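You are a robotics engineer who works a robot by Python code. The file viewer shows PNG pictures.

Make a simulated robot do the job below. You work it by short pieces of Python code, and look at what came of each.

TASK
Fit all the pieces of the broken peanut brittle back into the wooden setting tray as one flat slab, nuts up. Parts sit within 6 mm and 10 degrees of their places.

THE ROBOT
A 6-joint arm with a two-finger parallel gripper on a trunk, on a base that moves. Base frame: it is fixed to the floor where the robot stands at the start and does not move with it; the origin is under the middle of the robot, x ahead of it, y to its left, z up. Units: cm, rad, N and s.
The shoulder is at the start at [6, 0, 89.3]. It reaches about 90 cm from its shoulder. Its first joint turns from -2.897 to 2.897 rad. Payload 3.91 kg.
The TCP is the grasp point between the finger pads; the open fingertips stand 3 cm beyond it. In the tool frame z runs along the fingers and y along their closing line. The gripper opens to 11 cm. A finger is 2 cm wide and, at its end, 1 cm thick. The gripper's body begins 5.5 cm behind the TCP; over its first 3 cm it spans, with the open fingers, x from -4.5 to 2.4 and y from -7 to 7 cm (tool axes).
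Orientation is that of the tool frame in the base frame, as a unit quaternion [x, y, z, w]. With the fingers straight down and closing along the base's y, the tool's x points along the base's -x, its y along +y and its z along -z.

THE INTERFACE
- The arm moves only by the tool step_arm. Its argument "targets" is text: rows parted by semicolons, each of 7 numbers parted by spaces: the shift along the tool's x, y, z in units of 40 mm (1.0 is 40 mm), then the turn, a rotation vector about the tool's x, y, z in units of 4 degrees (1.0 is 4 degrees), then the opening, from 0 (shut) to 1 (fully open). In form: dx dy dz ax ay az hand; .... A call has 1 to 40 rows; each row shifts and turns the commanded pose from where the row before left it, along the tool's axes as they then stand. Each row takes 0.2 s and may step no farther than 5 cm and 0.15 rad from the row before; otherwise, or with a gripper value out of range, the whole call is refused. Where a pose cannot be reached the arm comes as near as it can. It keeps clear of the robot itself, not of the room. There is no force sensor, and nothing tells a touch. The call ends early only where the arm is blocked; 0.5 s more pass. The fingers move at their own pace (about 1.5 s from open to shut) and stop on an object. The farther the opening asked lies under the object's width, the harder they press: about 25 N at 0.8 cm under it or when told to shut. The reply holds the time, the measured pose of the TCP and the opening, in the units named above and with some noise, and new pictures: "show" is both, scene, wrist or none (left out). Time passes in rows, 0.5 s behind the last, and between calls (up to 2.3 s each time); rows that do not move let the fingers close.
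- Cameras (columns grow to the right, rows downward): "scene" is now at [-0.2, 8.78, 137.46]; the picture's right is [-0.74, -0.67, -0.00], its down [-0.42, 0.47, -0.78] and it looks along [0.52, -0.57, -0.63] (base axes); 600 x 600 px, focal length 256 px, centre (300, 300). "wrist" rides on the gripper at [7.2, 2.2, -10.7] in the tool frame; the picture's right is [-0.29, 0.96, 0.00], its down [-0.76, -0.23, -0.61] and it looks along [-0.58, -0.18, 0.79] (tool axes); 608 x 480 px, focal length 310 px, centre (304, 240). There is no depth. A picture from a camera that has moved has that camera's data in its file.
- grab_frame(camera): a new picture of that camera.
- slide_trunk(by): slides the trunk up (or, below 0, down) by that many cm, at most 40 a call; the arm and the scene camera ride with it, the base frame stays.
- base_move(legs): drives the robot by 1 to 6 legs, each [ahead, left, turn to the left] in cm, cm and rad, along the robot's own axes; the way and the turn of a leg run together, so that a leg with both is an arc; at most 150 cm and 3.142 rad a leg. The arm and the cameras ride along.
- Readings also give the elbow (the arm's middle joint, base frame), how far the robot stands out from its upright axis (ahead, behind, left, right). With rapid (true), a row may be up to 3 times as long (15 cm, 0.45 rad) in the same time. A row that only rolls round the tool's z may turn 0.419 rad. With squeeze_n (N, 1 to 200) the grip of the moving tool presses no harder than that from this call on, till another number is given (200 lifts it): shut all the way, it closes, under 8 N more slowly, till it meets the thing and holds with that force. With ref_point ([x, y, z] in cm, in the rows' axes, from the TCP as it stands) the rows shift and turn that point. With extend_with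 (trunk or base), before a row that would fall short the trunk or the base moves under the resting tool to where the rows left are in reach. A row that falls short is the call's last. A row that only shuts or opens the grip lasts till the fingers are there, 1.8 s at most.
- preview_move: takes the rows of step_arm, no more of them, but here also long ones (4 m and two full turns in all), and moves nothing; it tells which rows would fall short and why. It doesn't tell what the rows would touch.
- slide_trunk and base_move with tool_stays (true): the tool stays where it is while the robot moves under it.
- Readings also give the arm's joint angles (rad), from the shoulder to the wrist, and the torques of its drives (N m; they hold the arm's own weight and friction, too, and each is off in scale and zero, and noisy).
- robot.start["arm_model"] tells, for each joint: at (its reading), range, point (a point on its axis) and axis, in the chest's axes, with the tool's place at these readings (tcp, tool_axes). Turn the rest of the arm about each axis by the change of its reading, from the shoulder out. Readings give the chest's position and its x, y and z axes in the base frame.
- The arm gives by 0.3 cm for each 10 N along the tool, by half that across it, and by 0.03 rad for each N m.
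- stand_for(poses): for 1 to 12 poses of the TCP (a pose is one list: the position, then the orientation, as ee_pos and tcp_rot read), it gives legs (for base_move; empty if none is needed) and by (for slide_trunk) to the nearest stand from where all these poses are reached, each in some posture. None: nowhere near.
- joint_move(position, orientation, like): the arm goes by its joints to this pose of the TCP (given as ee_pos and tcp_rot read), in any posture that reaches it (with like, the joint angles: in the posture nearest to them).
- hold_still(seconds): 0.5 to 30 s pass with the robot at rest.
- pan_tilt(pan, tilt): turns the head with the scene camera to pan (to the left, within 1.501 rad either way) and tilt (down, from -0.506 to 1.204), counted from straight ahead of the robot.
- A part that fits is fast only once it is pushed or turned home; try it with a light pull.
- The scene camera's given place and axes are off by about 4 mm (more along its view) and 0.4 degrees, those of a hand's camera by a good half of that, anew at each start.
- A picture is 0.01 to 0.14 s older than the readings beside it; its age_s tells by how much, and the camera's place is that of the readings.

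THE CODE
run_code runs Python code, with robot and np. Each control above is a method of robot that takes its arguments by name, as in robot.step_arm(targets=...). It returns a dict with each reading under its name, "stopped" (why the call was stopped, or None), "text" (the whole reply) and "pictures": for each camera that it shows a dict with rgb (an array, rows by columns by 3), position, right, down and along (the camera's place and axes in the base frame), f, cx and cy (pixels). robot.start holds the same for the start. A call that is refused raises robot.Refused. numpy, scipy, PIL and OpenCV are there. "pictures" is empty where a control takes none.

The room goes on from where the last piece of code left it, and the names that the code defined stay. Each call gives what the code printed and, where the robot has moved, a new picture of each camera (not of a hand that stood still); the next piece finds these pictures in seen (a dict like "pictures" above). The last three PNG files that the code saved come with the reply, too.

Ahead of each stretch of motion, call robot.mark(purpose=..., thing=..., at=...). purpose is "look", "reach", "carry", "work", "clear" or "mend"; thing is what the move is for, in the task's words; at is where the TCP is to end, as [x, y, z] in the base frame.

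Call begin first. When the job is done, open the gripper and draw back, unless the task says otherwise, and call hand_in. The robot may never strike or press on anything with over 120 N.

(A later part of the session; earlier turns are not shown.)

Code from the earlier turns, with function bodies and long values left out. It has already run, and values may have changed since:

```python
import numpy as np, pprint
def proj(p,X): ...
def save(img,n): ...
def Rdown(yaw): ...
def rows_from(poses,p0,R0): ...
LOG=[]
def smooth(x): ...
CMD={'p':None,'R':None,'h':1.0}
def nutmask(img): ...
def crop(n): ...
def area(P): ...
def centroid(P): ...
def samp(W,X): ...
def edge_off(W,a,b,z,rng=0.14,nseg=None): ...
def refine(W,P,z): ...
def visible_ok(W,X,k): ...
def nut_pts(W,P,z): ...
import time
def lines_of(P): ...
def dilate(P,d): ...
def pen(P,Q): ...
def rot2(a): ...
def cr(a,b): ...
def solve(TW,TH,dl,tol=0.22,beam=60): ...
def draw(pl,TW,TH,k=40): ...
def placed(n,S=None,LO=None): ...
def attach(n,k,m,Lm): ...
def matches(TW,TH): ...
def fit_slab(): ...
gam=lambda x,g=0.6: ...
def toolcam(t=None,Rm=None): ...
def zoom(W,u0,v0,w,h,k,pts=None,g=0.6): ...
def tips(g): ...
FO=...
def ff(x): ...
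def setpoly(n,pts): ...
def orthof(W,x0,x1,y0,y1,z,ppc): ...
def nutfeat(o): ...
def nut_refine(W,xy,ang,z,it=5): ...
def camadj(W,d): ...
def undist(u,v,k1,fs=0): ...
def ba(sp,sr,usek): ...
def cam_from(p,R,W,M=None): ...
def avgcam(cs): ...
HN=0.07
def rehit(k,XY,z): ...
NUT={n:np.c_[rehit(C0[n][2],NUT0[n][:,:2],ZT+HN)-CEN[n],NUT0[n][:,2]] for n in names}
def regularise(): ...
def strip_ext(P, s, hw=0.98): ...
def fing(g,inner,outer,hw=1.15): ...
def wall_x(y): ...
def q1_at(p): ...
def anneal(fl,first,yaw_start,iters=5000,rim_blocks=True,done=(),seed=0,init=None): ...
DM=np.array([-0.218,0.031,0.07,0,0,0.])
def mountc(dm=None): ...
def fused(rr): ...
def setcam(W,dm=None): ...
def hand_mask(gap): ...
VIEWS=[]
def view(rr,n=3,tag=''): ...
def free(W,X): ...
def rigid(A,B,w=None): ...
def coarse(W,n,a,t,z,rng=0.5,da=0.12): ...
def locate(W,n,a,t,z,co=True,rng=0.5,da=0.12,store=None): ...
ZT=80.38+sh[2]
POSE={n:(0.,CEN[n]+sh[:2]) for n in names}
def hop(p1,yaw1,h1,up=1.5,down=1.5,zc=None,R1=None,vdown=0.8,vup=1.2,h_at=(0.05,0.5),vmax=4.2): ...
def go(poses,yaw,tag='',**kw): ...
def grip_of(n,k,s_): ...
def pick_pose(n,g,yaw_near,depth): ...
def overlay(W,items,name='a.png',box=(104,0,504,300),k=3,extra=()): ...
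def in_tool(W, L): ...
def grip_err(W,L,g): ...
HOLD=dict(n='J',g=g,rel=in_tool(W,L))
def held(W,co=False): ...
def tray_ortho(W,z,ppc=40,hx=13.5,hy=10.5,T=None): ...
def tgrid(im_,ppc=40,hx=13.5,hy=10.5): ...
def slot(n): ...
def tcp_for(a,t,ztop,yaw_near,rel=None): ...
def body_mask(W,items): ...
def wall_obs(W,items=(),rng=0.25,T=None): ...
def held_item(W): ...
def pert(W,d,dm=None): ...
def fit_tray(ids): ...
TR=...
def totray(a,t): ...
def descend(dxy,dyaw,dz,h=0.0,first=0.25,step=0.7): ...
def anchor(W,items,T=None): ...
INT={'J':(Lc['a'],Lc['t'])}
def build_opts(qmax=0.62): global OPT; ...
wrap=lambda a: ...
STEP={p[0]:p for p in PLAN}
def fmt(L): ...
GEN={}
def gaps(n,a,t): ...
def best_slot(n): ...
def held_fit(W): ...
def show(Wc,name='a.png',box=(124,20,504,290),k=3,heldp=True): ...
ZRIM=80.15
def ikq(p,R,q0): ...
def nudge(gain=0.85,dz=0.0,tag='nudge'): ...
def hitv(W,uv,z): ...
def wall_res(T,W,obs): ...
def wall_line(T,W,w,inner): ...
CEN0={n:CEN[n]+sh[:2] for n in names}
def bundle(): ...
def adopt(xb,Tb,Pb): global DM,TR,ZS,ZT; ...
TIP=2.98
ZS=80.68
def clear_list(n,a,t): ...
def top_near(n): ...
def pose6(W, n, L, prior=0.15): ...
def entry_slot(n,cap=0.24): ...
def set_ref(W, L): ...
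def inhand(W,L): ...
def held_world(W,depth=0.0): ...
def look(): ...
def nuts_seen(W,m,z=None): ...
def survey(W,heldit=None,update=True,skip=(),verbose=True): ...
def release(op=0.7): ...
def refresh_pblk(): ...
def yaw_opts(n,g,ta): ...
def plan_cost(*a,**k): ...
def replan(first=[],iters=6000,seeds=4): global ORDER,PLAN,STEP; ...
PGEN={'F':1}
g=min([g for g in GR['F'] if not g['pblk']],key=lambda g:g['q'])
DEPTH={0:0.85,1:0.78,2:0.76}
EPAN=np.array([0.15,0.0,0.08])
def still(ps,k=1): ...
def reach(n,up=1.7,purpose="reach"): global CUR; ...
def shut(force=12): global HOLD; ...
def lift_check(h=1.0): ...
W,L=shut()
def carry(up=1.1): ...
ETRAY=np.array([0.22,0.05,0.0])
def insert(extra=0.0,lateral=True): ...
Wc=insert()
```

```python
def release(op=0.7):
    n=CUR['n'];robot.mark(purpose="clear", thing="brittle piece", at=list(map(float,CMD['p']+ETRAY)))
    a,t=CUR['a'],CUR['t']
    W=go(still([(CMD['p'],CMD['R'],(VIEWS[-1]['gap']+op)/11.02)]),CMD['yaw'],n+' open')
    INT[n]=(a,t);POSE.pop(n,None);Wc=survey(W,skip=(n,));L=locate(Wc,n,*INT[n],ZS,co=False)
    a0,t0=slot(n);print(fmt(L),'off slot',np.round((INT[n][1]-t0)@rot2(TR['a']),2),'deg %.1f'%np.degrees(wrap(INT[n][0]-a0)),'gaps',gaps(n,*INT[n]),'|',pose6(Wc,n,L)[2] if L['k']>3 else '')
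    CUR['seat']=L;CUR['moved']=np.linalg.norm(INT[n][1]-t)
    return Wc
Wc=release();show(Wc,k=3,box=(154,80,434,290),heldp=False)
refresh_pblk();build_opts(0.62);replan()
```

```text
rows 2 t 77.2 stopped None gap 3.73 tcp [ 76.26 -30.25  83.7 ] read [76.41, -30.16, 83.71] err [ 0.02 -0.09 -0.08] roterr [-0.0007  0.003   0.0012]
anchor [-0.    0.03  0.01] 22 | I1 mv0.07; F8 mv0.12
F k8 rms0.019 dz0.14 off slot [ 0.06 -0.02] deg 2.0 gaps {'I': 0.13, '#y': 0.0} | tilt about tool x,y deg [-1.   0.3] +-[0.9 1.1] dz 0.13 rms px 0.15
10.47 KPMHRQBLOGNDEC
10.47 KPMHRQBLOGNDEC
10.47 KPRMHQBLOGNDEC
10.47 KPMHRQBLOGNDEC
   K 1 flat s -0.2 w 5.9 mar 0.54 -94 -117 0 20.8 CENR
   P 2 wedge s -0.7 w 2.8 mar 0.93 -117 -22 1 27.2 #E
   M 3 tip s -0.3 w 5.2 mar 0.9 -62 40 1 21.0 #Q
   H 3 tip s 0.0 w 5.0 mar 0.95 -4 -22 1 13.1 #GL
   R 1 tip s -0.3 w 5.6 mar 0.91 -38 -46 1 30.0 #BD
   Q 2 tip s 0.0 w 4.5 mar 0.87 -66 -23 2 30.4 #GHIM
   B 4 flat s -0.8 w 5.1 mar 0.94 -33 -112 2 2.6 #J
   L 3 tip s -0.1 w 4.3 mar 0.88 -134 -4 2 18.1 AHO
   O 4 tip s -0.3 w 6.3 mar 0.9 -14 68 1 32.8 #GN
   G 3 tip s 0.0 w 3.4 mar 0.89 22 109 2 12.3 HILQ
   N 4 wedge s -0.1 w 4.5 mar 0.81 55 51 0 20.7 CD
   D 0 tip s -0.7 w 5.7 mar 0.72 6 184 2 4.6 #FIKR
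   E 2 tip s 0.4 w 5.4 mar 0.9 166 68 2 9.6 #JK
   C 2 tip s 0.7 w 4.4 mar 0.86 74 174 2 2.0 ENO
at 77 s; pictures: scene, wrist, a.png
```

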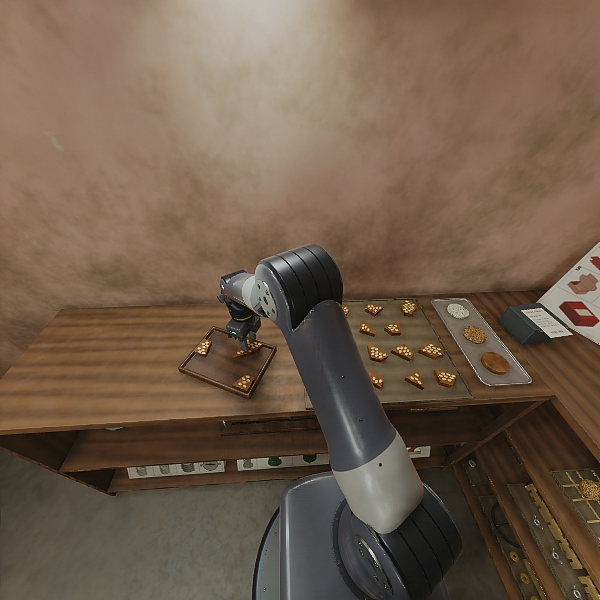

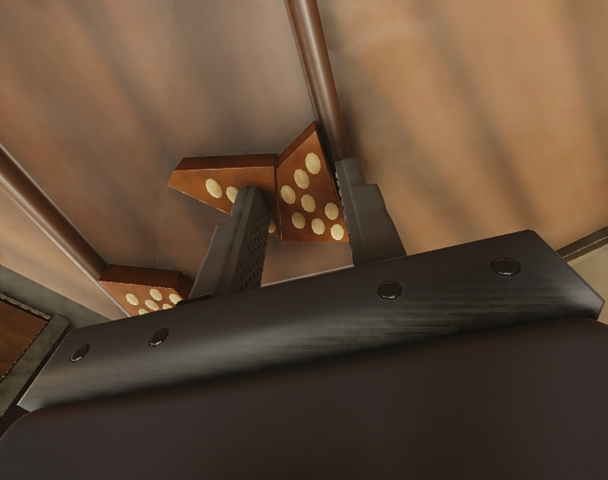

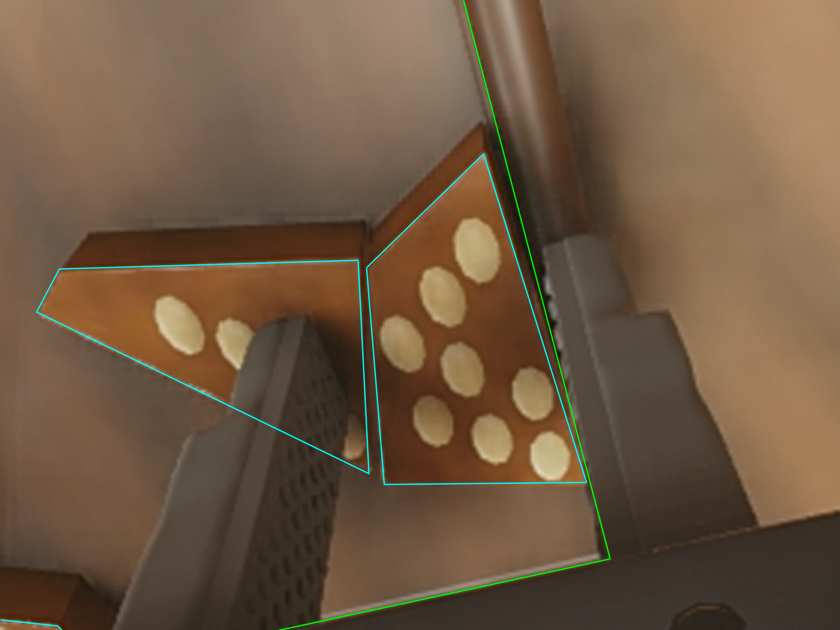

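```python
ETRAY=np.array([0.13,0.0,0.0]);EPAN=np.array([0.05,0.03,0.04])
def fetch(n,up=1.7):
    W,L=reach(n,up=up);W,L=shut()
    assert abs(W['gap']-CUR['g']['w'])<0.2 and L['k']>=2,'grip'
    assert lift_check(),'lift'
    return carry()
def lay(tol=0.13):
    assert CUR['tilt']<2.2 and CUR['cle']>0.12 and np.linalg.norm(CUR['dte'])<0.45,'hover'
    x0=HOLD['x'].copy();Wc=insert();dx=HOLD['x']-x0
    ok=np.abs(dx[:3]).max()<0.08 and np.degrees(np.abs(dx[3:]).max())<1.3 and np.linalg.norm(CUR['dt'])<tol and CUR['cl']>-0.02
    if not ok: print('STOP before release');show(Wc,k=3,box=(134,60,474,290));return False
    Wc=release();show(Wc,k=2,box=(104,0,504,290),heldp=False);return True
Wc=fetch('K',up=1.2);lay()
```

```text
rows 16 t 80.6 stopped None gap 7.18 tcp [ 72.77 -59.8   82.55] read [72.88, -59.66, 82.68] err [ 0.03 -0.03  0.03] roterr [-0.006   0.0029 -0.0084]
K k11 rms0.011 dz-0.04 off [0.05 0.07] grip err [0.01 0.06] 0.005 depth 0.79
rows 4 t 82.0 stopped None gap 5.84 tcp [ 72.86 -59.75  82.62] read [72.93, -59.61, 82.67] err [ 0.1  -0.04  0.17] roterr [ 0.0001 -0.0017 -0.0032]
K k10 rms0.011 dz-0.02 took 1.4 s gap-w -0.08 grip err [-0.    0.04] -0.004 depth 0.76
rows 2 t 83.5 stopped None gap 5.84 tcp [ 72.9  -59.59  83.47] read [72.81, -59.54, 83.45] err [0.14 0.12 0.03] roterr [-0.0002  0.0001 -0.0029]
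K k10 rms0.012 dz-0.02 slip [ 0. -0. -0.] deg [ 0. -0. -0.] gap change 0.00
rows 17 t 87.7 stopped None gap 5.84 tcp [ 74.62 -20.04  84.95] read [74.52, -20.07, 84.9] err [0.26 0.03 0.18] roterr [-0.0001 -0.0036  0.0014]
K k10 rms0.010 dz0.01 slip [-0.01  0.01 -0.01] deg [-0.4 -0.5 -0.3] gap 5.84
anchor [-0.06 -0.    0.01] 51 | J8 mv0.08
to final [-0.03  0.16] -0.003 to entry [-0.04  0.05] -0.009 top-ZS 2.05 tilt 0.7 clear now 0.26 entry 0.23 gaps now {'J': 0.26} final {'J': 0.1}
rows 6 t 89.2 stopped None gap 5.84 tcp [ 74.31 -19.97  82.99] read [74.53, -19.99, 83.04] err [-0.02 -0.07  0.24] roterr [-0.0011 -0.0025 -0.0052]
aim top-ZS 0.04 torques [-19.46, -7.33] [-17.81, -6.24]
K k10 rms0.009 dz-0.00 slip [-0.01  0.01 -0.  ] deg [-0.4 -0.3 -0.3] gap 5.84
anchor [ 0.01  0.03 -0.05] 50 | J6 mv0.04
to final [0.05 0.07] 0.006 to entry [ 0.04 -0.04] 0.0 top-ZS 0.07 tilt 0.5 clear now 0.20 entry 0.23 gaps now {'J': 0.2} final {'J': 0.11}
rows 2 t 90.2 stopped None gap 6.56 tcp [ 74.38 -20.02  82.81] read [74.59, -19.9, 82.93] err [ 0.06 -0.12  0.05] roterr [-0.0005 -0.0001 -0.0039]
anchor [-0.07  0.01 -0.01] 47 | J8 mv0.04; K11 mv0.01
K k11 rms0.012 dz0.06 off slot [0.19 0.01] deg -0.5 gaps {'J': 0.22} | tilt about tool x,y deg [-0.1 -0.1] +-[0.6 0.6] dz 0.05 rms px 0.13
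at 90 s; pictures: scene, wrist, a.png
```

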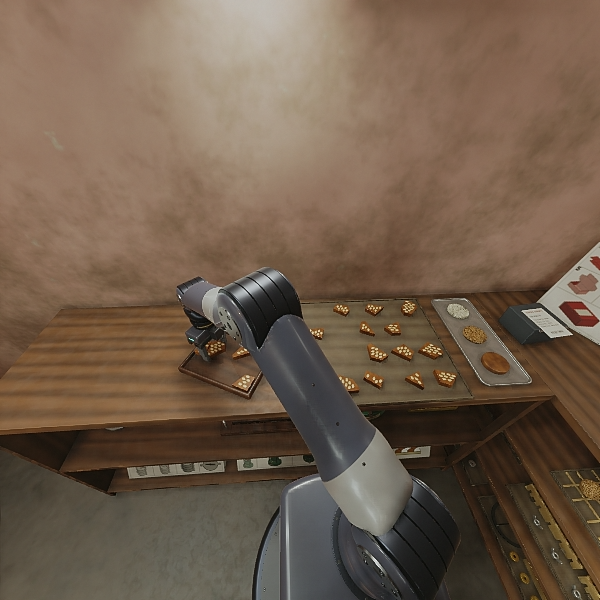

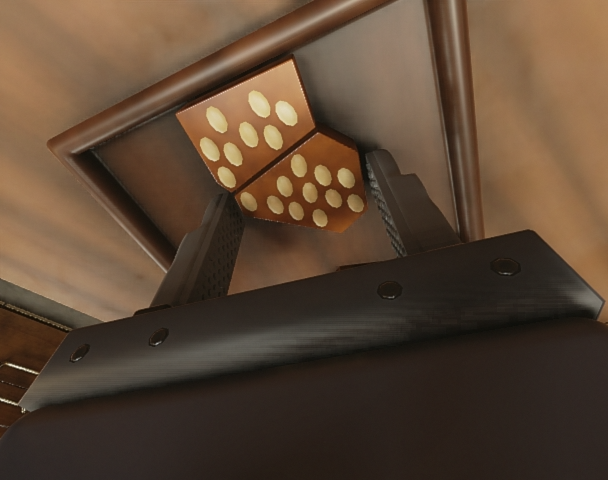

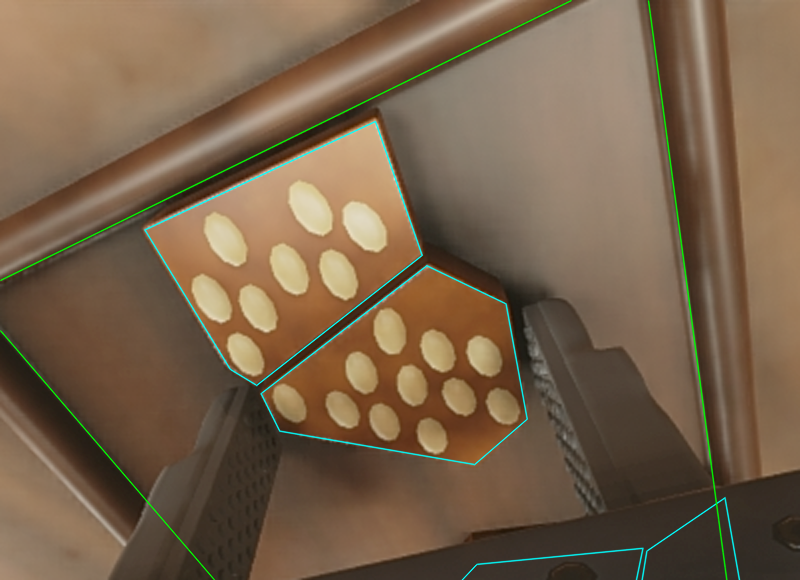

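```python
from scipy.sparse import lil_matrix
def kname(n,s_): return (n,'tray0' if s_=='tray' else s_)
def bundle(first=0):
    ids=[k for k,W in enumerate(VIEWS) if k>=first and (W['obs'] or W.get('walls'))]
    keys=sorted({kname(n,s_) for k in ids for (n,s_) in VIEWS[k]['obs']})
    kx={k:i for i,k in enumerate(keys)};TK=['hx','hy','th','zr','r','zc','fil']
    p0=[(0.,CEN0[n]) if s_=='pan' else INT[n] for n,s_ in keys]
    x0=np.r_[DM,ZT,ZS,0,0.12,0.96,TR['c'],TR['a'],[TR[k] for k in TK],np.concatenate([np.r_[a,t] for a,t in p0]),np.zeros(6*len(ids))];o1=21;o2=o1+3*len(keys)
    def un(x):
        T=dict(TR);T['c']=x[11:13];T['a']=x[13];T.update(zip(TK,x[14:21]));T['zf']=x[7]-1.52;return T
    def f(x,struct=None):
        T=un(x);r_=[];d=x[o2:].reshape(-1,6);pp=x[o1:o2].reshape(-1,3)
        for i,k in enumerate(ids):
            W=VIEWS[k];Wp=pert(dict(p=W['p'],R=W['R']),d[i],x[:6]);vc=list(range(o2+6*i,o2+6*i+6))
            for (n,s_),(J_,uv) in W['obs'].items():
                j=kx[kname(n,s_)];q=pp[j]
                r_.append((hitv(Wp,uv,(x[6] if s_=='pan' else x[7])+HN)-(NUT[n][J_,:2]*(1+x[8])@rot2(q[0]).T+q[1:])).ravel()/0.03)
                if struct is not None: struct.append(list(range(9))+vc+list(range(o1+3*j,o1+3*j+3)))
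            r_.append(wall_res(T,Wp,W.get('walls',[]))/0.12);r_.append(np.r_[d[i,:3]/0.055,d[i,3:]/0.0015])
            if struct is not None: struct+=[list(range(21))+vc,vc]
        Tc=toolcam(*mountc(x[:6]))
        r_.append(np.r_[np.concatenate([proj(Tc,[sx*x[10],sy*(g_/2+x[9]),2.97])-[u,v] for sx,sy,g_,u,v in FO])/0.5,x[:3]/0.25,x[3:6]/0.004,(T['r']-0.45)/0.1,(T['fil']-0.08)/0.05,(x[7]-x[6]-0.27)/0.06])
        if struct is not None: struct.append(list(range(21)));return r_
        return np.concatenate(r_)
    stc=[];rl=f(x0,stc);S=lil_matrix((sum(map(len,rl)),len(x0)),dtype=int);o=0
    for r_,c in zip(rl,stc):
        for j in c: S[o:o+len(r_),j]=1
        o+=len(r_)
    from scipy.optimize._numdiff import approx_derivative,group_columns
    S=S.tocsc();grp=group_columns(S);x=x0.copy()
    for it in range(5):
        r_=f(x);Jm=approx_derivative(f,x,method='2-point',f0=r_,sparsity=(S,grp),abs_step=1e-5).toarray();w=1/np.sqrt(1+r_**2)
        H=Jm.T@(Jm*w[:,None])+1e-6*np.eye(len(x));x=x-np.linalg.solve(H,Jm.T@(w*r_))
    sd=np.sqrt(np.diag(np.linalg.inv(H)));T=un(x)
    print('DM',np.round(x[:6],4));print('ZT ZS scale e hw',np.round(x[6:11],4),np.round(sd[6:9],4));print({k:np.round(v,3).tolist() for k,v in T.items()})
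    return x,T,{k:x[o1+3*i:o1+3*i+3] for k,i in kx.items()}
def adopt(xb,Tb,Pb):
    global DM,ZT,ZS,TR
    DM=xb[:6].copy();ZT=xb[6];ZS=xb[7];TR=Tb
    for (n,s_),q in Pb.items():
        if s_=='pan' and n in POSE and n not in PGEN: POSE[n]=(q[0],q[1:].copy())
        if s_=='tray%d'%GEN.get(n,0) and n in INT: INT[n]=(q[0],q[1:].copy())
    for W in VIEWS: setcam(W)
def report():
    for n in INT: print(n,'off',np.round((INT[n][1]-slot(n)[1])@rot2(TR['a']),2),'deg %.1f'%np.degrees(wrap(INT[n][0]-slot(n)[0])),gaps(n,*INT[n]))
t0=time.time();xb,Tb,Pb=bundle();print(time.time()-t0);adopt(xb,Tb,Pb);report()
for n in POSE: print(n,gaps(n,*best_slot(n)),end='; ')
```

```text
DM [-0.1741 -0.0388 -0.0342 -0.0047  0.0003 -0.0021]
ZT ZS scale e hw [8.03891e+01 8.06770e+01 1.50000e-03 1.13000e-01 9.61600e-01] [0.0411 0.0381 0.0016]
{'c': [71.899, -24.588], 'a': -1.946, 'hx': 10.774, 'hy': 7.814, 'th': 1.095, 'zf': 79.157, 'zr': 79.909, 'r': 0.179, 'zc': 78.383, 'fil': 0.084}
2.050869941711426
J off [0.11 0.07] deg -0.5 {'K': 0.22, '#x': 0.18}
I off [-0.09  0.03] deg -0.1 {'F': 0.07}
A off [0.06 0.07] deg 0.5 {'#x': 0.01, '#y': 0.14}
F off [ 0.06 -0.06] deg 1.9 {'I': 0.07, '#y': 0.05}
K off [0.18 0.  ] deg -0.6 {'J': 0.22}
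B {'J': 0.09, 'K': 0.26, '#x': 0.13, '#y': 0.09}; C {'K': 0.11, '#y': 0.1}; D {'I': 0.08, 'F': 0.11, 'K': 0.01, '#y': 0.06}; E {'J': 0.16, 'K': 0.18, '#y': 0.1}; G {'I': 0.2}; H {'A': 0.14, '#x': 0.1}; L {'A': 0.18, '#y': 0.09}; M {'I': 0.33, 'F': 0.08, '#x': 0.06, '#y': 0.1}; N {'I': 0.09, 'K': 0.11}; O {'#y': 0.1}; P {'J': 0.2, '#x': 0.1, '#y': 0.13}; Q {'I': 0.16, 'F': 0.09, '#x': 0.19}; R {'K': 0.14, '#y': 0.08};
at 90 s; pictures: none, as the robot has not moved
```

```python
ZRIM=80.08
robot.mark(purpose="mend", thing="brittle piece", at=list(map(float,CMD['p']+ETRAY)))
aK,tK=INT.pop('K');GEN['K']=1
W=go([(CMD['p'],CMD['R'],0.0)]*2,CMD['yaw'],'K reshut',squeeze_n=12)
Wc=survey(W,('K',aK,tK,ZS));L=locate(Wc,'K',aK,tK,ZS,co=False);HOLD=dict(n='K',g=CUR['g'],rel=in_tool(Wc,L));set_ref(Wc,L);inhand(Wc,L)
dt=slot('K')[1]+rot2(TR['a'])@np.array([-0.04,0])-L['t'];print(fmt(L),W['gap'],dt)
p0=CMD['p'];W=go(still([(p0+np.r_[dt*0.3,0.12],CMD['R'],0.0),(p0+np.r_[dt,0.12],CMD['R'],0.0)]),CMD['yaw'],'K slid');Wc=look()
print('off slot',np.round((CUR['t']-slot('K')[1])@rot2(TR['a']),2))
if np.linalg.norm(CUR['t']-slot('K')[1])<0.12:
    Wc=release();show(Wc,k=2,box=(104,0,504,290),heldp=False);report()
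```

```text
rows 2 t 91.4 stopped None gap 5.83 tcp [ 74.44 -19.99  82.85] read [74.54, -19.89, 82.89] err [ 0.11 -0.09  0.09] roterr [-0.0039  0.0005 -0.0053]
anchor [-0.02 -0.05 -0.02] 51 | J6 mv0.01
K k10 rms0.011 dz0.04 5.83 [0.04412616 0.21923703]
rows 3 t 92.3 stopped None gap 5.83 tcp [ 74.61 -19.67  82.89] read [74.61, -19.54, 82.94] err [0.24 0.01 0.01] roterr [-0.0046  0.0017 -0.0046]
K k10 rms0.012 dz0.04 slip [ 0.  0. -0.] deg [-0.  -0.1  0. ] gap 5.83
anchor [-0.02 -0.09  0.01] 52 | J6 mv0.13
to final [-0.09 -0.11] 0.004 to entry [-0.09 -0.17] 0.001 top-ZS 0.07 tilt 0.1 clear now 0.05 entry 0.23 gaps now {'J': 0.05} final {'J': 0.17}
off slot [-0.14  0.04]
at 92 s; pictures: scene, wrist
```

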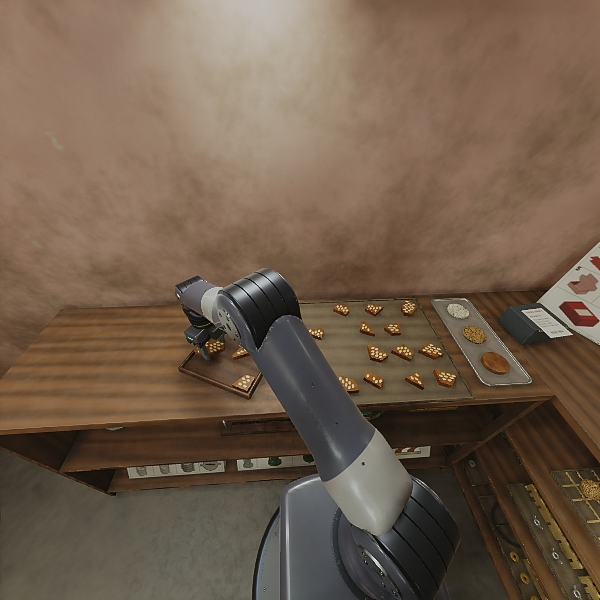

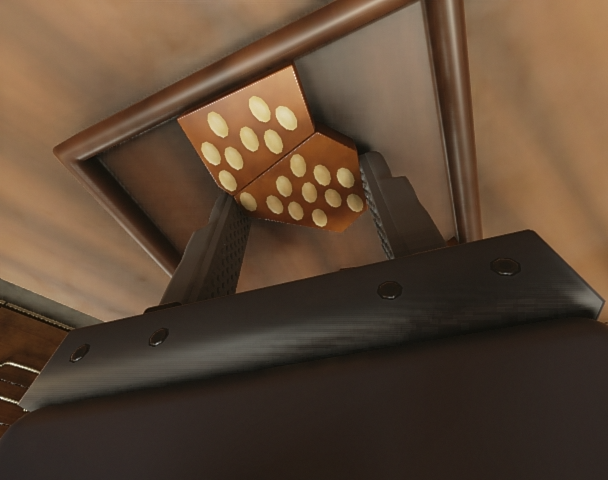

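```python
def regen(m,k=-1):
    old=(m,'tray%d'%GEN.get(m,0));GEN[m]=GEN.get(m,0)+1
    if old in VIEWS[k]['obs']: VIEWS[k]['obs'][m,'tray%d'%GEN[m]]=VIEWS[k]['obs'].pop(old)
regen('J')
Wc=release();report()
Wc=fetch('P');lay()
```

```text
rows 2 t 93.1 stopped None gap 6.54 tcp [ 74.58 -19.68  82.9 ] read [74.57, -19.55, 82.94] err [ 0.21 -0.    0.02] roterr [-0.0055  0.0023 -0.0047]
anchor [-0.02 -0.07  0.01] 49 | J7 mv0.02; K11 mv0.02
K k11 rms0.010 dz0.03 off slot [-0.15  0.03] deg -0.6 gaps {'J': 0.04} | tilt about tool x,y deg [-0.4 -0.1] +-[0.6 0.6] dz 0.03 rms px 0.11
J off [-0.03  0.06] deg -0.4 {'K': 0.04, '#x': 0.04}
I off [-0.09  0.03] deg -0.1 {'F': 0.07}
A off [0.06 0.07] deg 0.5 {'#x': 0.01, '#y': 0.14}
F off [ 0.06 -0.06] deg 1.9 {'I': 0.07, '#y': 0.05}
K off [-0.15  0.03] deg -0.6 {'J': 0.04}
rows 20 t 98.0 stopped None gap 4.07 tcp [ 65.18 -66.27  82.59] read [65.23, -66.25, 82.5] err [-0.06 -0.04  0.04] roterr [-0.0011 -0.0004 -0.001 ]
P k4 rms0.013 dz0.11 off [-0.21 -0.04] grip err [-0.13  0.02] 0.001 depth 0.83
rows 4 t 99.5 stopped None gap 2.78 tcp [ 65.1  -66.37  82.52] read [65.25, -66.35, 82.48] err [-0.   -0.15 -0.08] roterr [-0.0011  0.0037 -0.0025]
P k4 rms0.010 dz0.06 took 1.5 s gap-w -0.03 grip err [0.03 0.08] 0.004 depth 0.87
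rows 2 t 100.2 stopped None gap 2.78 tcp [ 65.23 -66.29  83.69] read [65.24, -66.24, 83.68] err [ 0.13 -0.07  0.09] roterr [-0.0017  0.0011 -0.0027]
P k4 rms0.010 dz0.06 slip [0.   0.01 0.  ] deg [-0. -0.  0.] gap change 0.00
rows 20 t 104.9 stopped None gap 2.78 tcp [ 70.02 -13.75  84.62] read [70.09, -13.7, 84.48] err [ 0.18  0.23 -0.03] roterr [ 0.0007 -0.0029 -0.0024]
P k4 rms0.057 dz0.14 slip [0.01 0.01 0.01] deg [ 0.  -0.7  0.3] gap 2.78
anchor [ 0.07 -0.02 -0.  ] 38 | A5 mv0.02
to final [-0.15 -0.07] 0.014 to entry [-0.17 -0.26] 0.007 top-ZS 1.76 tilt 0.7 clear now -0.10 entry 0.15 gaps now {'J': 0.09, '#x': -0.06, '#y': 0.22} final {'J': 0.19, '#x': 0.1, '#y': 0.12}
rows 6 t 106.3 stopped None gap 2.78 tcp [ 69.79 -13.96  83.27] read [69.79, -13.93, 83.48] err [0.11 0.1  0.03] roterr [-0.     -0.0015 -0.0085]
aim top-ZS 0.35 torques [-20.01, -7.89] [-18.9, -7.86]
P k4 rms0.061 dz0.12 slip [0.01 0.01 0.  ] deg [ 0.  -0.6  0.3] gap 2.78
anchor [ 0.14  0.01 -0.04] 33 | A2 mv0.04
to final [0.05 0.12] 0.006 to entry [ 0.03 -0.07] -0.001 top-ZS 0.55 tilt 0.6 clear now 0.10 entry 0.15 gaps now {'J': 0.2, '#x': 0.21, '#y': 0.11} final {'J': 0.19, '#x': 0.1, '#y': 0.12}
rows 2 t 107.6 stopped None gap 3.47 tcp [ 69.84 -13.97  83.29] read [69.78, -13.96, 83.49] err [0.16 0.09 0.04] roterr [-0.0036 -0.      0.0034]
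anchor [ 0.08 -0.03 -0.06] 35 | J2 mv0.03; A2 mv0.07; P4 mv0.03 rms0.05 dz0.15
P k4 rms0.046 dz0.15 off slot [0.11 0.05] deg 4.3 gaps {'J': 0.07, '#x': 0.02, '#y': 0.04} | tilt about tool x,y deg [ 0.5 -1.6] +-[2.8 1.6] dz -0.04 rms px 0.62
at 108 s; pictures: scene, wrist, a.png
```

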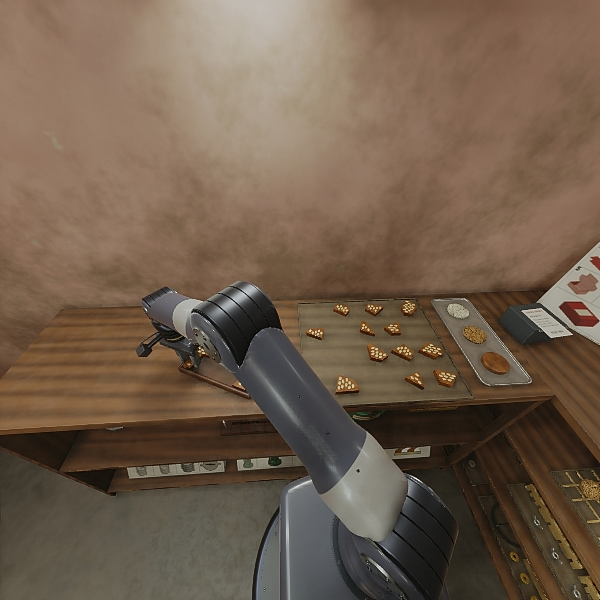

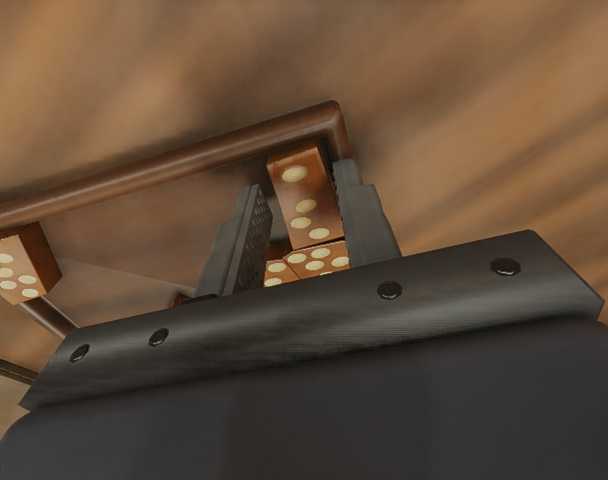

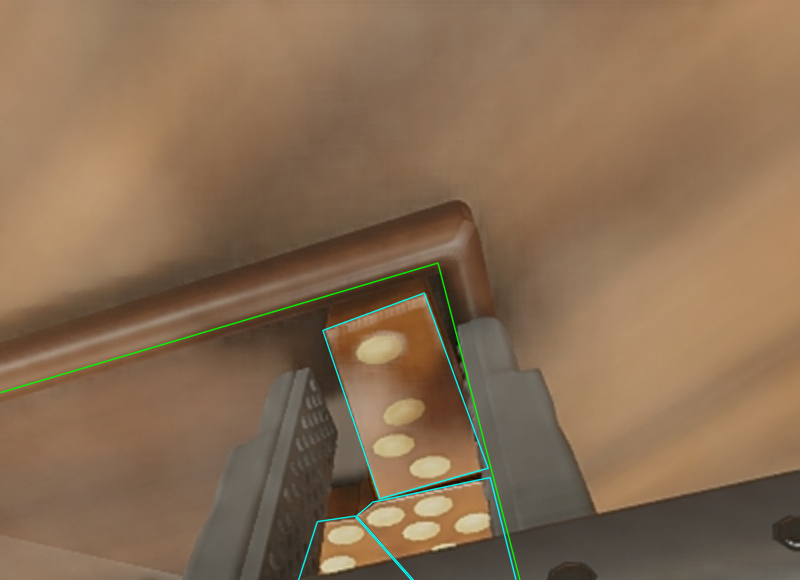

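```python
ETRAY=np.array([0.17,0.08,0.02])
Wc=fetch('M');lay()
```

```text
rows 24 t 113.1 stopped None gap 6.42 tcp [ 73.61 -77.99  82.62] read [73.7, -77.93, 82.54] err [-0.02  0.16  0.07] roterr [-0.0014 -0.0012 -0.0009]
M k8 rms0.016 dz0.10 off [-0.01  0.07] grip err [ 0.01 -0.09] 0.008 depth 0.79
rows 4 t 114.6 stopped None gap 5.1 tcp [ 73.7  -78.05  82.53] read [73.65, -78.06, 82.62] err [ 0.06  0.18 -0.06] roterr [-0.0021  0.0005 -0.0006]
M k7 rms0.010 dz0.05 took 1.5 s gap-w -0.07 grip err [-0.03  0.05] -0.002 depth 0.79
rows 2 t 115.5 stopped None gap 5.1 tcp [ 73.69 -78.09  83.64] read [73.71, -78.15, 83.65] err [0.05 0.15 0.05] roterr [-0.0015  0.0013 -0.0001]
M k7 rms0.010 dz0.04 slip [-0.  0.  0.] deg [-0.  0.  0.] gap change 0.00
rows 19 t 119.9 stopped None gap 5.1 tcp [ 72.74 -35.    84.55] read [72.76, -34.99, 84.59] err [ 0.07  0.01 -0.16] roterr [ 0.0025  0.0048 -0.0018]
M k7 rms0.020 dz-0.14 slip [-0.01  0.01  0.05] deg [ 0.1  1.1 -0.3] gap 5.1
anchor [0.06 0.   0.05] 20 | A3 mv0.03; F2 mv0.05
to final [ 0.81 -0.41] -0.001 to entry [-0.    0.08] -0.005 top-ZS 1.71 tilt 1.3 clear now 0.10 entry 0.19 gaps now {'F': 0.25, '#x': 0.14} final {'I': 0.34, 'F': 0.06, '#x': 0.05, '#y': 0.1}
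rows 6 t 121.5 stopped None gap 5.1 tcp [ 73.69 -35.36  83.19] read [73.75, -35.3, 83.17] err [ 0.2   0.06 -0.04] roterr [-0.0001 -0.0003 -0.0007]
aim top-ZS 0.23 torques [-15.14, -6.22] [-15.33, -6.15]
M k7 rms0.020 dz-0.12 slip [-0.01  0.01  0.05] deg [ 0.1  1.1 -0.3] gap 5.1
anchor [-0.01  0.03 -0.06] 8 | A2 mv0.04; F3 mv0.11
to final [-0.08 -0.07] 0.004 to entry [-0.77  0.35] -0.0 top-ZS 0.20 tilt 1.2 clear now -0.02 entry 0.19 gaps now {'I': 0.31, 'F': -0.02, '#x': 0.18, '#y': 0.05} final {'I': 0.32, 'F': 0.1, '#x': 0.07, '#y': 0.1}
rows 2 t 122.2 stopped None gap 5.81 tcp [ 73.65 -35.37  83.21] read [73.71, -35.32, 83.19] err [ 0.17  0.05 -0.02] roterr [-0.0012  0.0002 -0.0007]
anchor [-0.01  0.01 -0.03] 11 | A2 mv0.02; F4 mv0.07; M8 mv0.06
M k8 rms0.020 dz0.07 off slot [-0.04  0.02] deg 0.2 gaps {'I': 0.32, 'F': 0.09, '#x': 0.12, '#y': 0.07} | tilt about tool x,y deg [ 0.2 -2.1] +-[1. 1.] dz -0.04 rms px 0.20
at 122 s; pictures: scene, wrist, a.png
```

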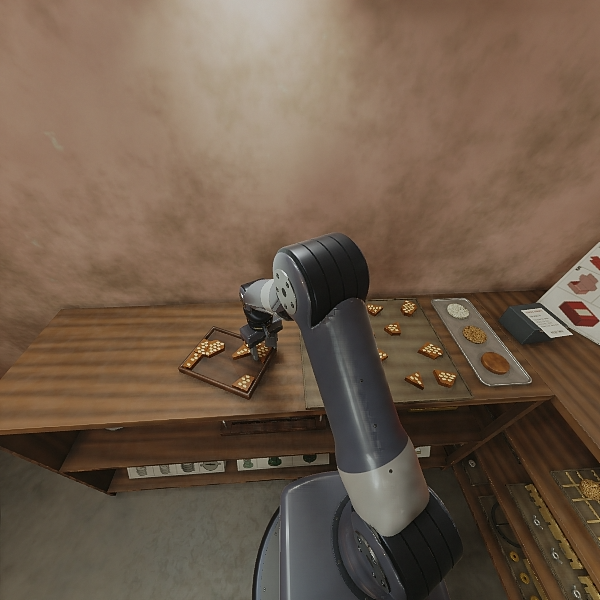

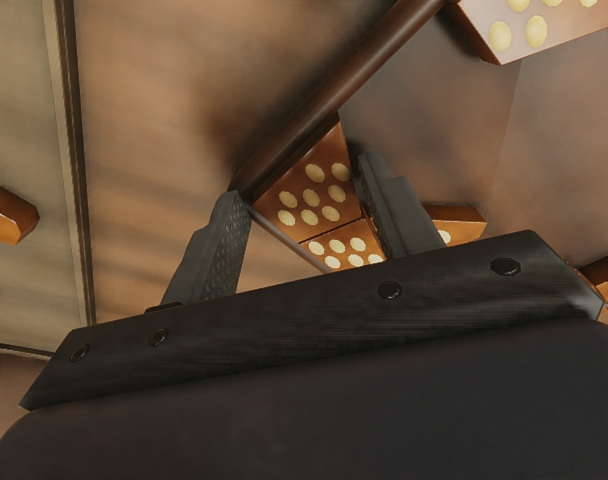

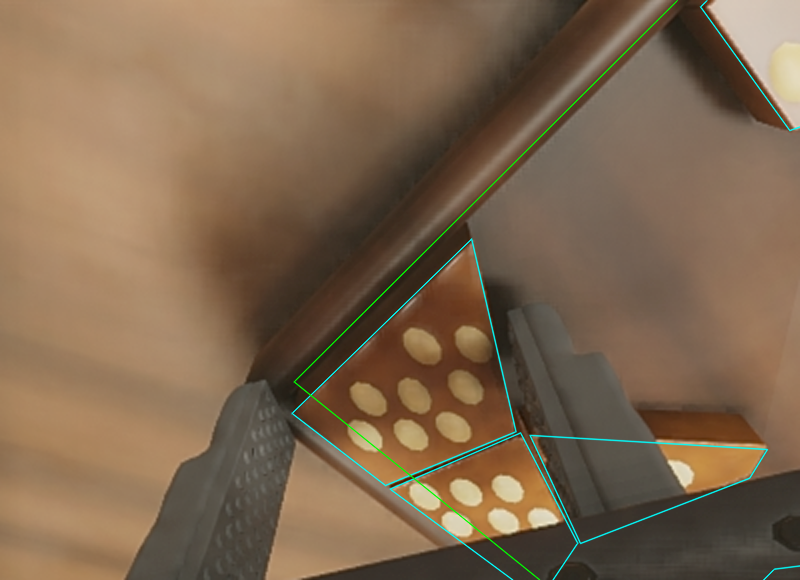

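```python
Wc=fetch('H');lay()
```

```text
rows 19 t 126.6 stopped None gap 6.28 tcp [ 83.84 -76.99  82.62] read [83.7, -76.9, 82.7] err [ 0.19 -0.03  0.07] roterr [0.001  0.0034 0.0007]
H k5 rms0.016 dz-0.10 off [-0.12 -0.01] grip err [-0.19  0.01] -0.012 depth 0.71
rows 4 t 128.1 stopped None gap 5.0 tcp [ 83.53 -76.87  82.73] read [83.62, -76.73, 82.72] err [0.07 0.09 0.25] roterr [-0.0016 -0.0046 -0.0027]
H k5 rms0.018 dz-0.08 took 1.5 s gap-w -0.04 grip err [ 0.08 -0.01] -0.007 depth 0.65
rows 2 t 128.9 stopped None gap 5.0 tcp [ 83.53 -77.04  83.4 ] read [83.66, -76.96, 83.54] err [ 0.07 -0.08 -0.07] roterr [-0.0002 -0.0003 -0.0023]
H k5 rms0.017 dz-0.08 slip [ 0.01  0.01 -0.01] deg [ 0.1  0.4 -0.1] gap change 0.00
rows 19 t 133.7 stopped None gap 5.0 tcp [ 67.81 -31.53  84.81] read [67.77, -31.57, 84.89] err [ 0.19  0.17 -0.05] roterr [-0.0049 -0.0035 -0.0032]
H k5 rms0.011 dz0.07 slip [-0.01  0.   -0.03] deg [-0.   0.2  0.4] gap 5.0
anchor [-0.01 -0.09 -0.01] 6 | A6 mv0.03; K7 mv0.01; M2 mv0.06
to final [-0.12 -0.09] 0.011 to entry [0.   0.03] 0.009 top-ZS 1.86 tilt 0.2 clear now 0.17 entry 0.23 gaps now {'A': 0.22, 'M': 0.23, '#x': 0.21} final {'A': 0.15, 'M': 0.26, '#x': 0.1}
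rows 6 t 135.0 stopped None gap 5.0 tcp [ 67.54 -31.84  83.37] read [67.63, -31.76, 83.25] err [ 0.05 -0.05  0.21] roterr [-0.0033  0.0001 -0.0046]
aim top-ZS 0.16 torques [-14.06, -6.14] [-13.32, -6.63]
H k5 rms0.010 dz0.04 slip [-0.01  0.   -0.03] deg [-0.   0.2  0.3] gap 5.0
anchor [ 0.01  0.02 -0.05] 6 | A5 mv0.01; K3 mv0.00
to final [0.06 0.05] 0.001 to entry [0.19 0.17] -0.001 top-ZS 0.28 tilt 0.4 clear now -0.00 entry 0.23 gaps now {'A': 0.1, 'M': 0.33, '#x': 0.03} final {'A': 0.14, 'M': 0.26, '#x': 0.1}
rows 2 t 135.8 stopped None gap 5.71 tcp [ 67.49 -31.83  83.4 ] read [67.56, -31.66, 83.25] err [-0.   -0.04  0.24] roterr [-0.0047  0.0007 -0.0044]
anchor [ 0.01 -0.03 -0.03] 8 | A6 mv0.01; K3 mv0.01; H5 mv0.03
H k5 rms0.014 dz0.03 off slot [ 0.07 -0.02] deg -0.5 gaps {'A': 0.06, 'M': 0.39, '#x': -0.0} | tilt about tool x,y deg [-0.6  1.4] +-[1.1 1.3] dz 0.10 rms px 0.12
at 136 s; pictures: scene, wrist, a.png
```

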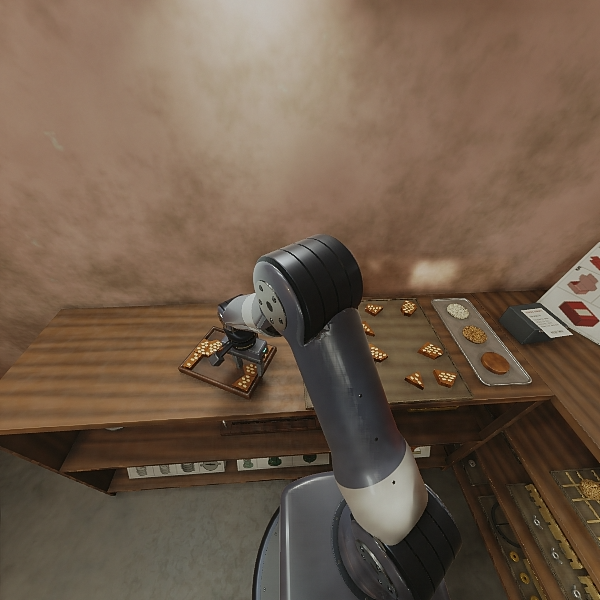

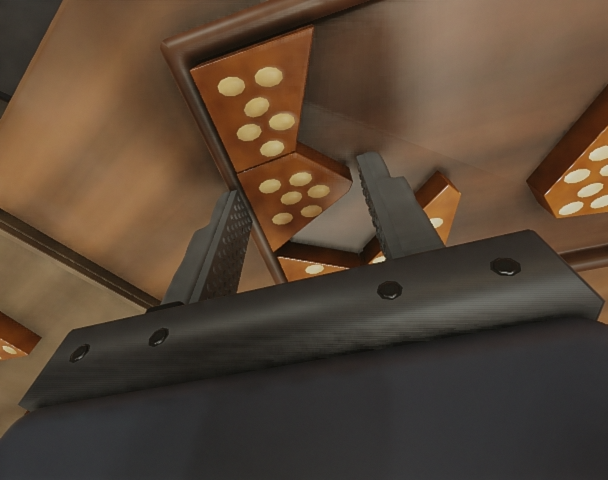

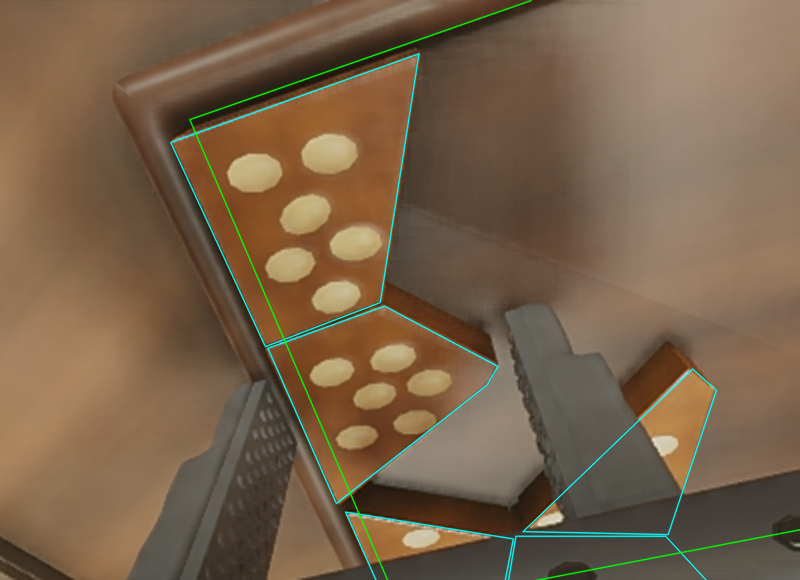

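```python
EPAN=np.array([0.08,0.03,0.05])
Wc=fetch('R');lay()
```

```text
rows 22 t 140.9 stopped None gap 6.86 tcp [ 65.97 -87.05  82.7 ] read [66.01, -87.0, 82.65] err [0.01 0.07 0.16] roterr [-0.0033 -0.0006  0.0011]
R k8 rms0.007 dz0.05 off [-0.08 -0.01] grip err [-0.03 -0.08] -0.002 depth 0.69
rows 4 t 142.5 stopped None gap 5.51 tcp [ 65.87 -87.06  82.64] read [66.05, -86.97, 82.63] err [-0.06  0.15  0.17] roterr [-0.001   0.003  -0.0064]
R k6 rms0.008 dz0.08 took 1.6 s gap-w -0.06 grip err [-0.01  0.01] 0.0 depth 0.73
rows 2 t 143.3 stopped None gap 5.51 tcp [ 65.93 -87.16  83.53] read [66.07, -87.05, 83.37] err [-0.01  0.04  0.06] roterr [-0.0016  0.0023 -0.0041]
R k7 rms0.009 dz0.08 slip [ 0. -0. -0.] deg [ 0.  -0.1 -0. ] gap change 0.00
rows 23 t 148.5 stopped None gap 5.51 tcp [ 79.62 -22.94  84.73] read [79.66, -22.94, 84.61] err [ 0.22 -0.14 -0.04] roterr [-0.0004 -0.0023 -0.0021]
R k7 rms0.015 dz0.11 slip [-0.01 -0.   -0.01] deg [ 0.2  0.1 -0. ] gap 5.51
anchor [ 0.04 -0.01  0.01] 14 | I4 mv0.05; K10 mv0.01; M5 mv0.02; H6 mv0.01
to final [0.25 0.97] 0.002 to entry [-0.13  0.23] 0.003 top-ZS 1.77 tilt 0.2 clear now -0.05 entry 0.16 gaps now {'K': 0.39, '#y': -0.04} final {'K': 0.16, '#y': 0.09}
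rows 6 t 150.0 stopped None gap 5.51 tcp [ 79.77 -21.86  83.21] read [79.75, -21.94, 83.2] err [ 0.12 -0.03 -0.03] roterr [-0.0004 -0.0011 -0.0036]
aim top-ZS 0.23 torques [-19.84, -7.63] [-20.41, -7.35]
R k7 rms0.015 dz0.10 slip [-0.01 -0.   -0.01] deg [ 0.1  0.  -0. ] gap 5.51
anchor [ 0.02 -0.06  0.07] 18 | J2 mv0.01; I4 mv0.02; K9 mv0.00; M1 mv0.03; H4 mv0.01
to final [ 0.15 -0.02] 0.002 to entry [-0.23 -0.74] 0.002 top-ZS 0.36 tilt 0.2 clear now 0.02 entry 0.16 gaps now {'K': 0.02, '#y': 0.23} final {'K': 0.16, '#y': 0.09}
STOP before release
at 150 s; pictures: scene, wrist, a.png
```

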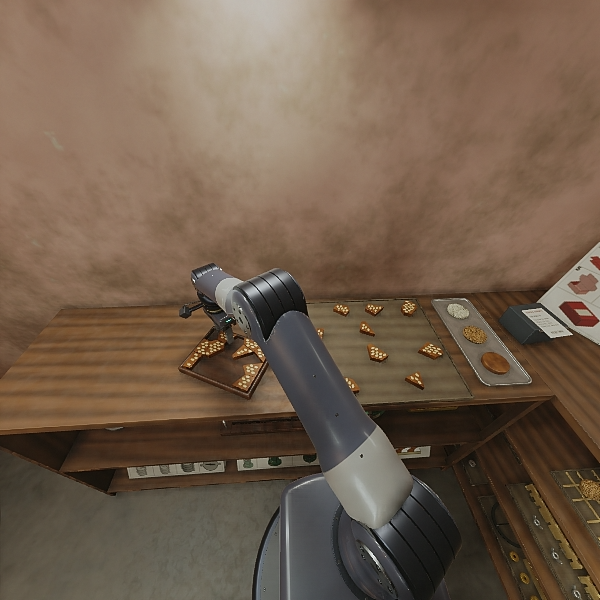

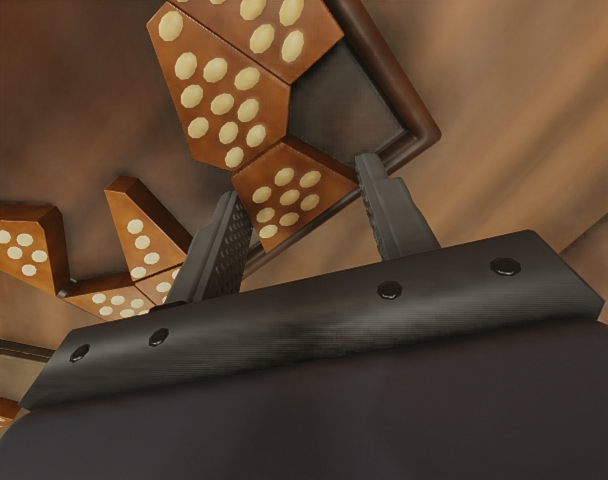

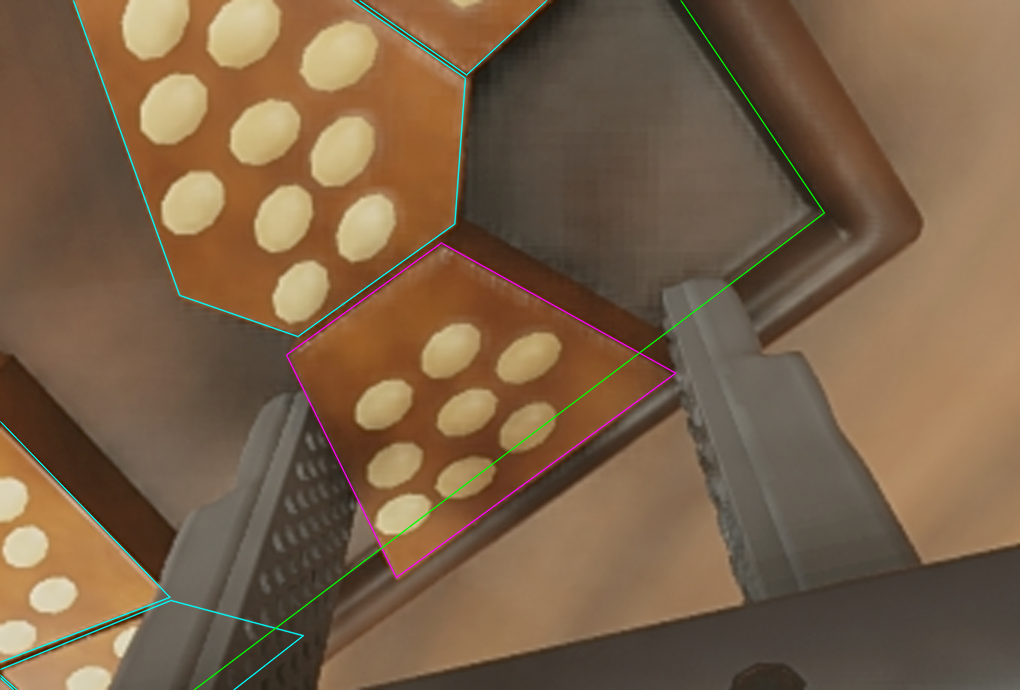

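```python
def nudge(gain=0.8,dz=0.0,tag='nudge',entry=False):
    dt,da=(CUR['dte'],CUR['dae']) if entry else (CUR['dt'],CUR['da'])
    off=CUR['t']-CUR['Wc']['p'][:2];da=da*gain*(abs(da)>0.006);dxy=gain*dt-(rot2(da)@off-off)
    y=CMD['yaw']+da;print('nudge',np.round(dxy,2),round(da,3),round(dz,2))
    go(still([(CMD['p']+np.r_[dxy,dz],Rdown(y),0.0)]),y,CUR['n']+' '+tag);return look()
Wc=nudge(0.75,dz=-0.05)
if np.linalg.norm(CUR['dt'])<0.1:
    Wc=release();show(Wc,k=2,box=(104,0,504,290),heldp=False)
    xb,Tb,Pb=bundle();adopt(xb,Tb,Pb);report()
    for n in POSE: print(n,gaps(n,*best_slot(n)),round(clear_list(n,*entry_slot(n)).min(),2),end='; ')
```

```text
nudge [ 0.11 -0.01] 0.0 -0.05
rows 2 t 150.4 stopped None gap 5.51 tcp [ 79.89 -21.86  83.23] read [79.97, -21.88, 83.27] err [ 0.13 -0.01  0.05] roterr [-0.0024 -0.0011 -0.0049]
R k7 rms0.015 dz0.11 slip [-0.01 -0.   -0.01] deg [ 0.2  0.  -0. ] gap 5.51
anchor [ 0.03 -0.12 -0.01] 18 | J2 mv0.00; I4 mv0.01; K10 mv0.01; M1 mv0.03; H3 mv0.00
to final [-0.02  0.01] 0.001 to entry [-0.4  -0.71] 0.002 top-ZS 0.33 tilt 0.2 clear now 0.05 entry 0.16 gaps now {'K': 0.19, '#y': 0.06} final {'K': 0.16, '#y': 0.09}
rows 2 t 151.2 stopped None gap 6.21 tcp [ 79.86 -21.83  83.29] read [79.83, -21.94, 83.3] err [0.1  0.02 0.1 ] roterr [-0.0033 -0.0004 -0.0049]
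anchor [ 0.08 -0.08  0.  ] 17 | J2 mv0.00; I4 mv0.01; K11 mv0.00; M2 mv0.02; H4 mv0.00; R8 mv0.06
R k8 rms0.013 dz0.09 off slot [-0.05  0.03] deg 0.0 gaps {'K': 0.19, '#y': 0.05} | tilt about tool x,y deg [ 0.2 -0.6] +-[0.8 1. ] dz 0.03 rms px 0.11
DM [-0.1973 -0.0423 -0.0165 -0.005   0.001  -0.0021]
ZT ZS scale e hw [8.03742e+01 8.06567e+01 1.20000e-03 1.05100e-01 9.58200e-01] [0.0371 0.0323 0.0012]
{'c': [71.887, -24.573], 'a': -1.944, 'hx': 10.797, 'hy': 7.826, 'th': 1.087, 'zf': 79.137, 'zr': 79.736, 'r': -0.014, 'zc': 78.375, 'fil': 0.088}
J off [-0.06  0.08] deg -0.6 {'K': 0.04, 'P': 0.07, '#x': 0.01}
I off [-0.06  0.03] deg 0.2 {'F': 0.08, 'M': 0.33}
A off [0.1  0.07] deg 0.4 {'H': 0.07, '#x': -0.02, '#y': 0.14}
F off [-0.03 -0.04] deg 1.6 {'I': 0.08, 'M': 0.06, '#y': 0.05}
K off [-0.17  0.04] deg -0.5 {'J': 0.04, 'R': 0.18}
P off [0.09 0.05] deg 4.2 {'J': 0.07, '#x': -0.01, '#y': 0.04}
M off [-0.07  0.05] deg -0.2 {'I': 0.33, 'F': 0.06, 'H': 0.39, '#x': 0.15, '#y': 0.03}
H off [ 0.06 -0.02] deg -0.3 {'A': 0.07, 'M': 0.39, '#x': 0.01}
R off [-0.07  0.04] deg -0.0 {'K': 0.18, '#y': 0.04}
B {'J': 0.13, 'K': 0.09, 'R': 0.15, '#x': 0.05, '#y': 0.04} 0.04; C {'K': 0.32, '#y': 0.1} 0.23; D {'I': 0.2, 'F': 0.16, 'K': 0.21, 'R': 0.17, '#y': 0.1} 0.17; E {'J': 0.25, 'K': 0.17, 'P': 0.05, '#y': 0.04} 0.12; G {'I': 0.2, 'H': 0.25} 0.23; L {'A': 0.19, 'H': 0.16, '#y': 0.09} 0.22; N {'I': 0.21, 'K': 0.23} 0.24; O {'#y': 0.1} 0.23; Q {'I': 0.18, 'F': 0.07, 'M': 0.19, 'H': 0.18, '#x': 0.16} 0.14;
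at 151 s; pictures: scene, wrist, a.png
```

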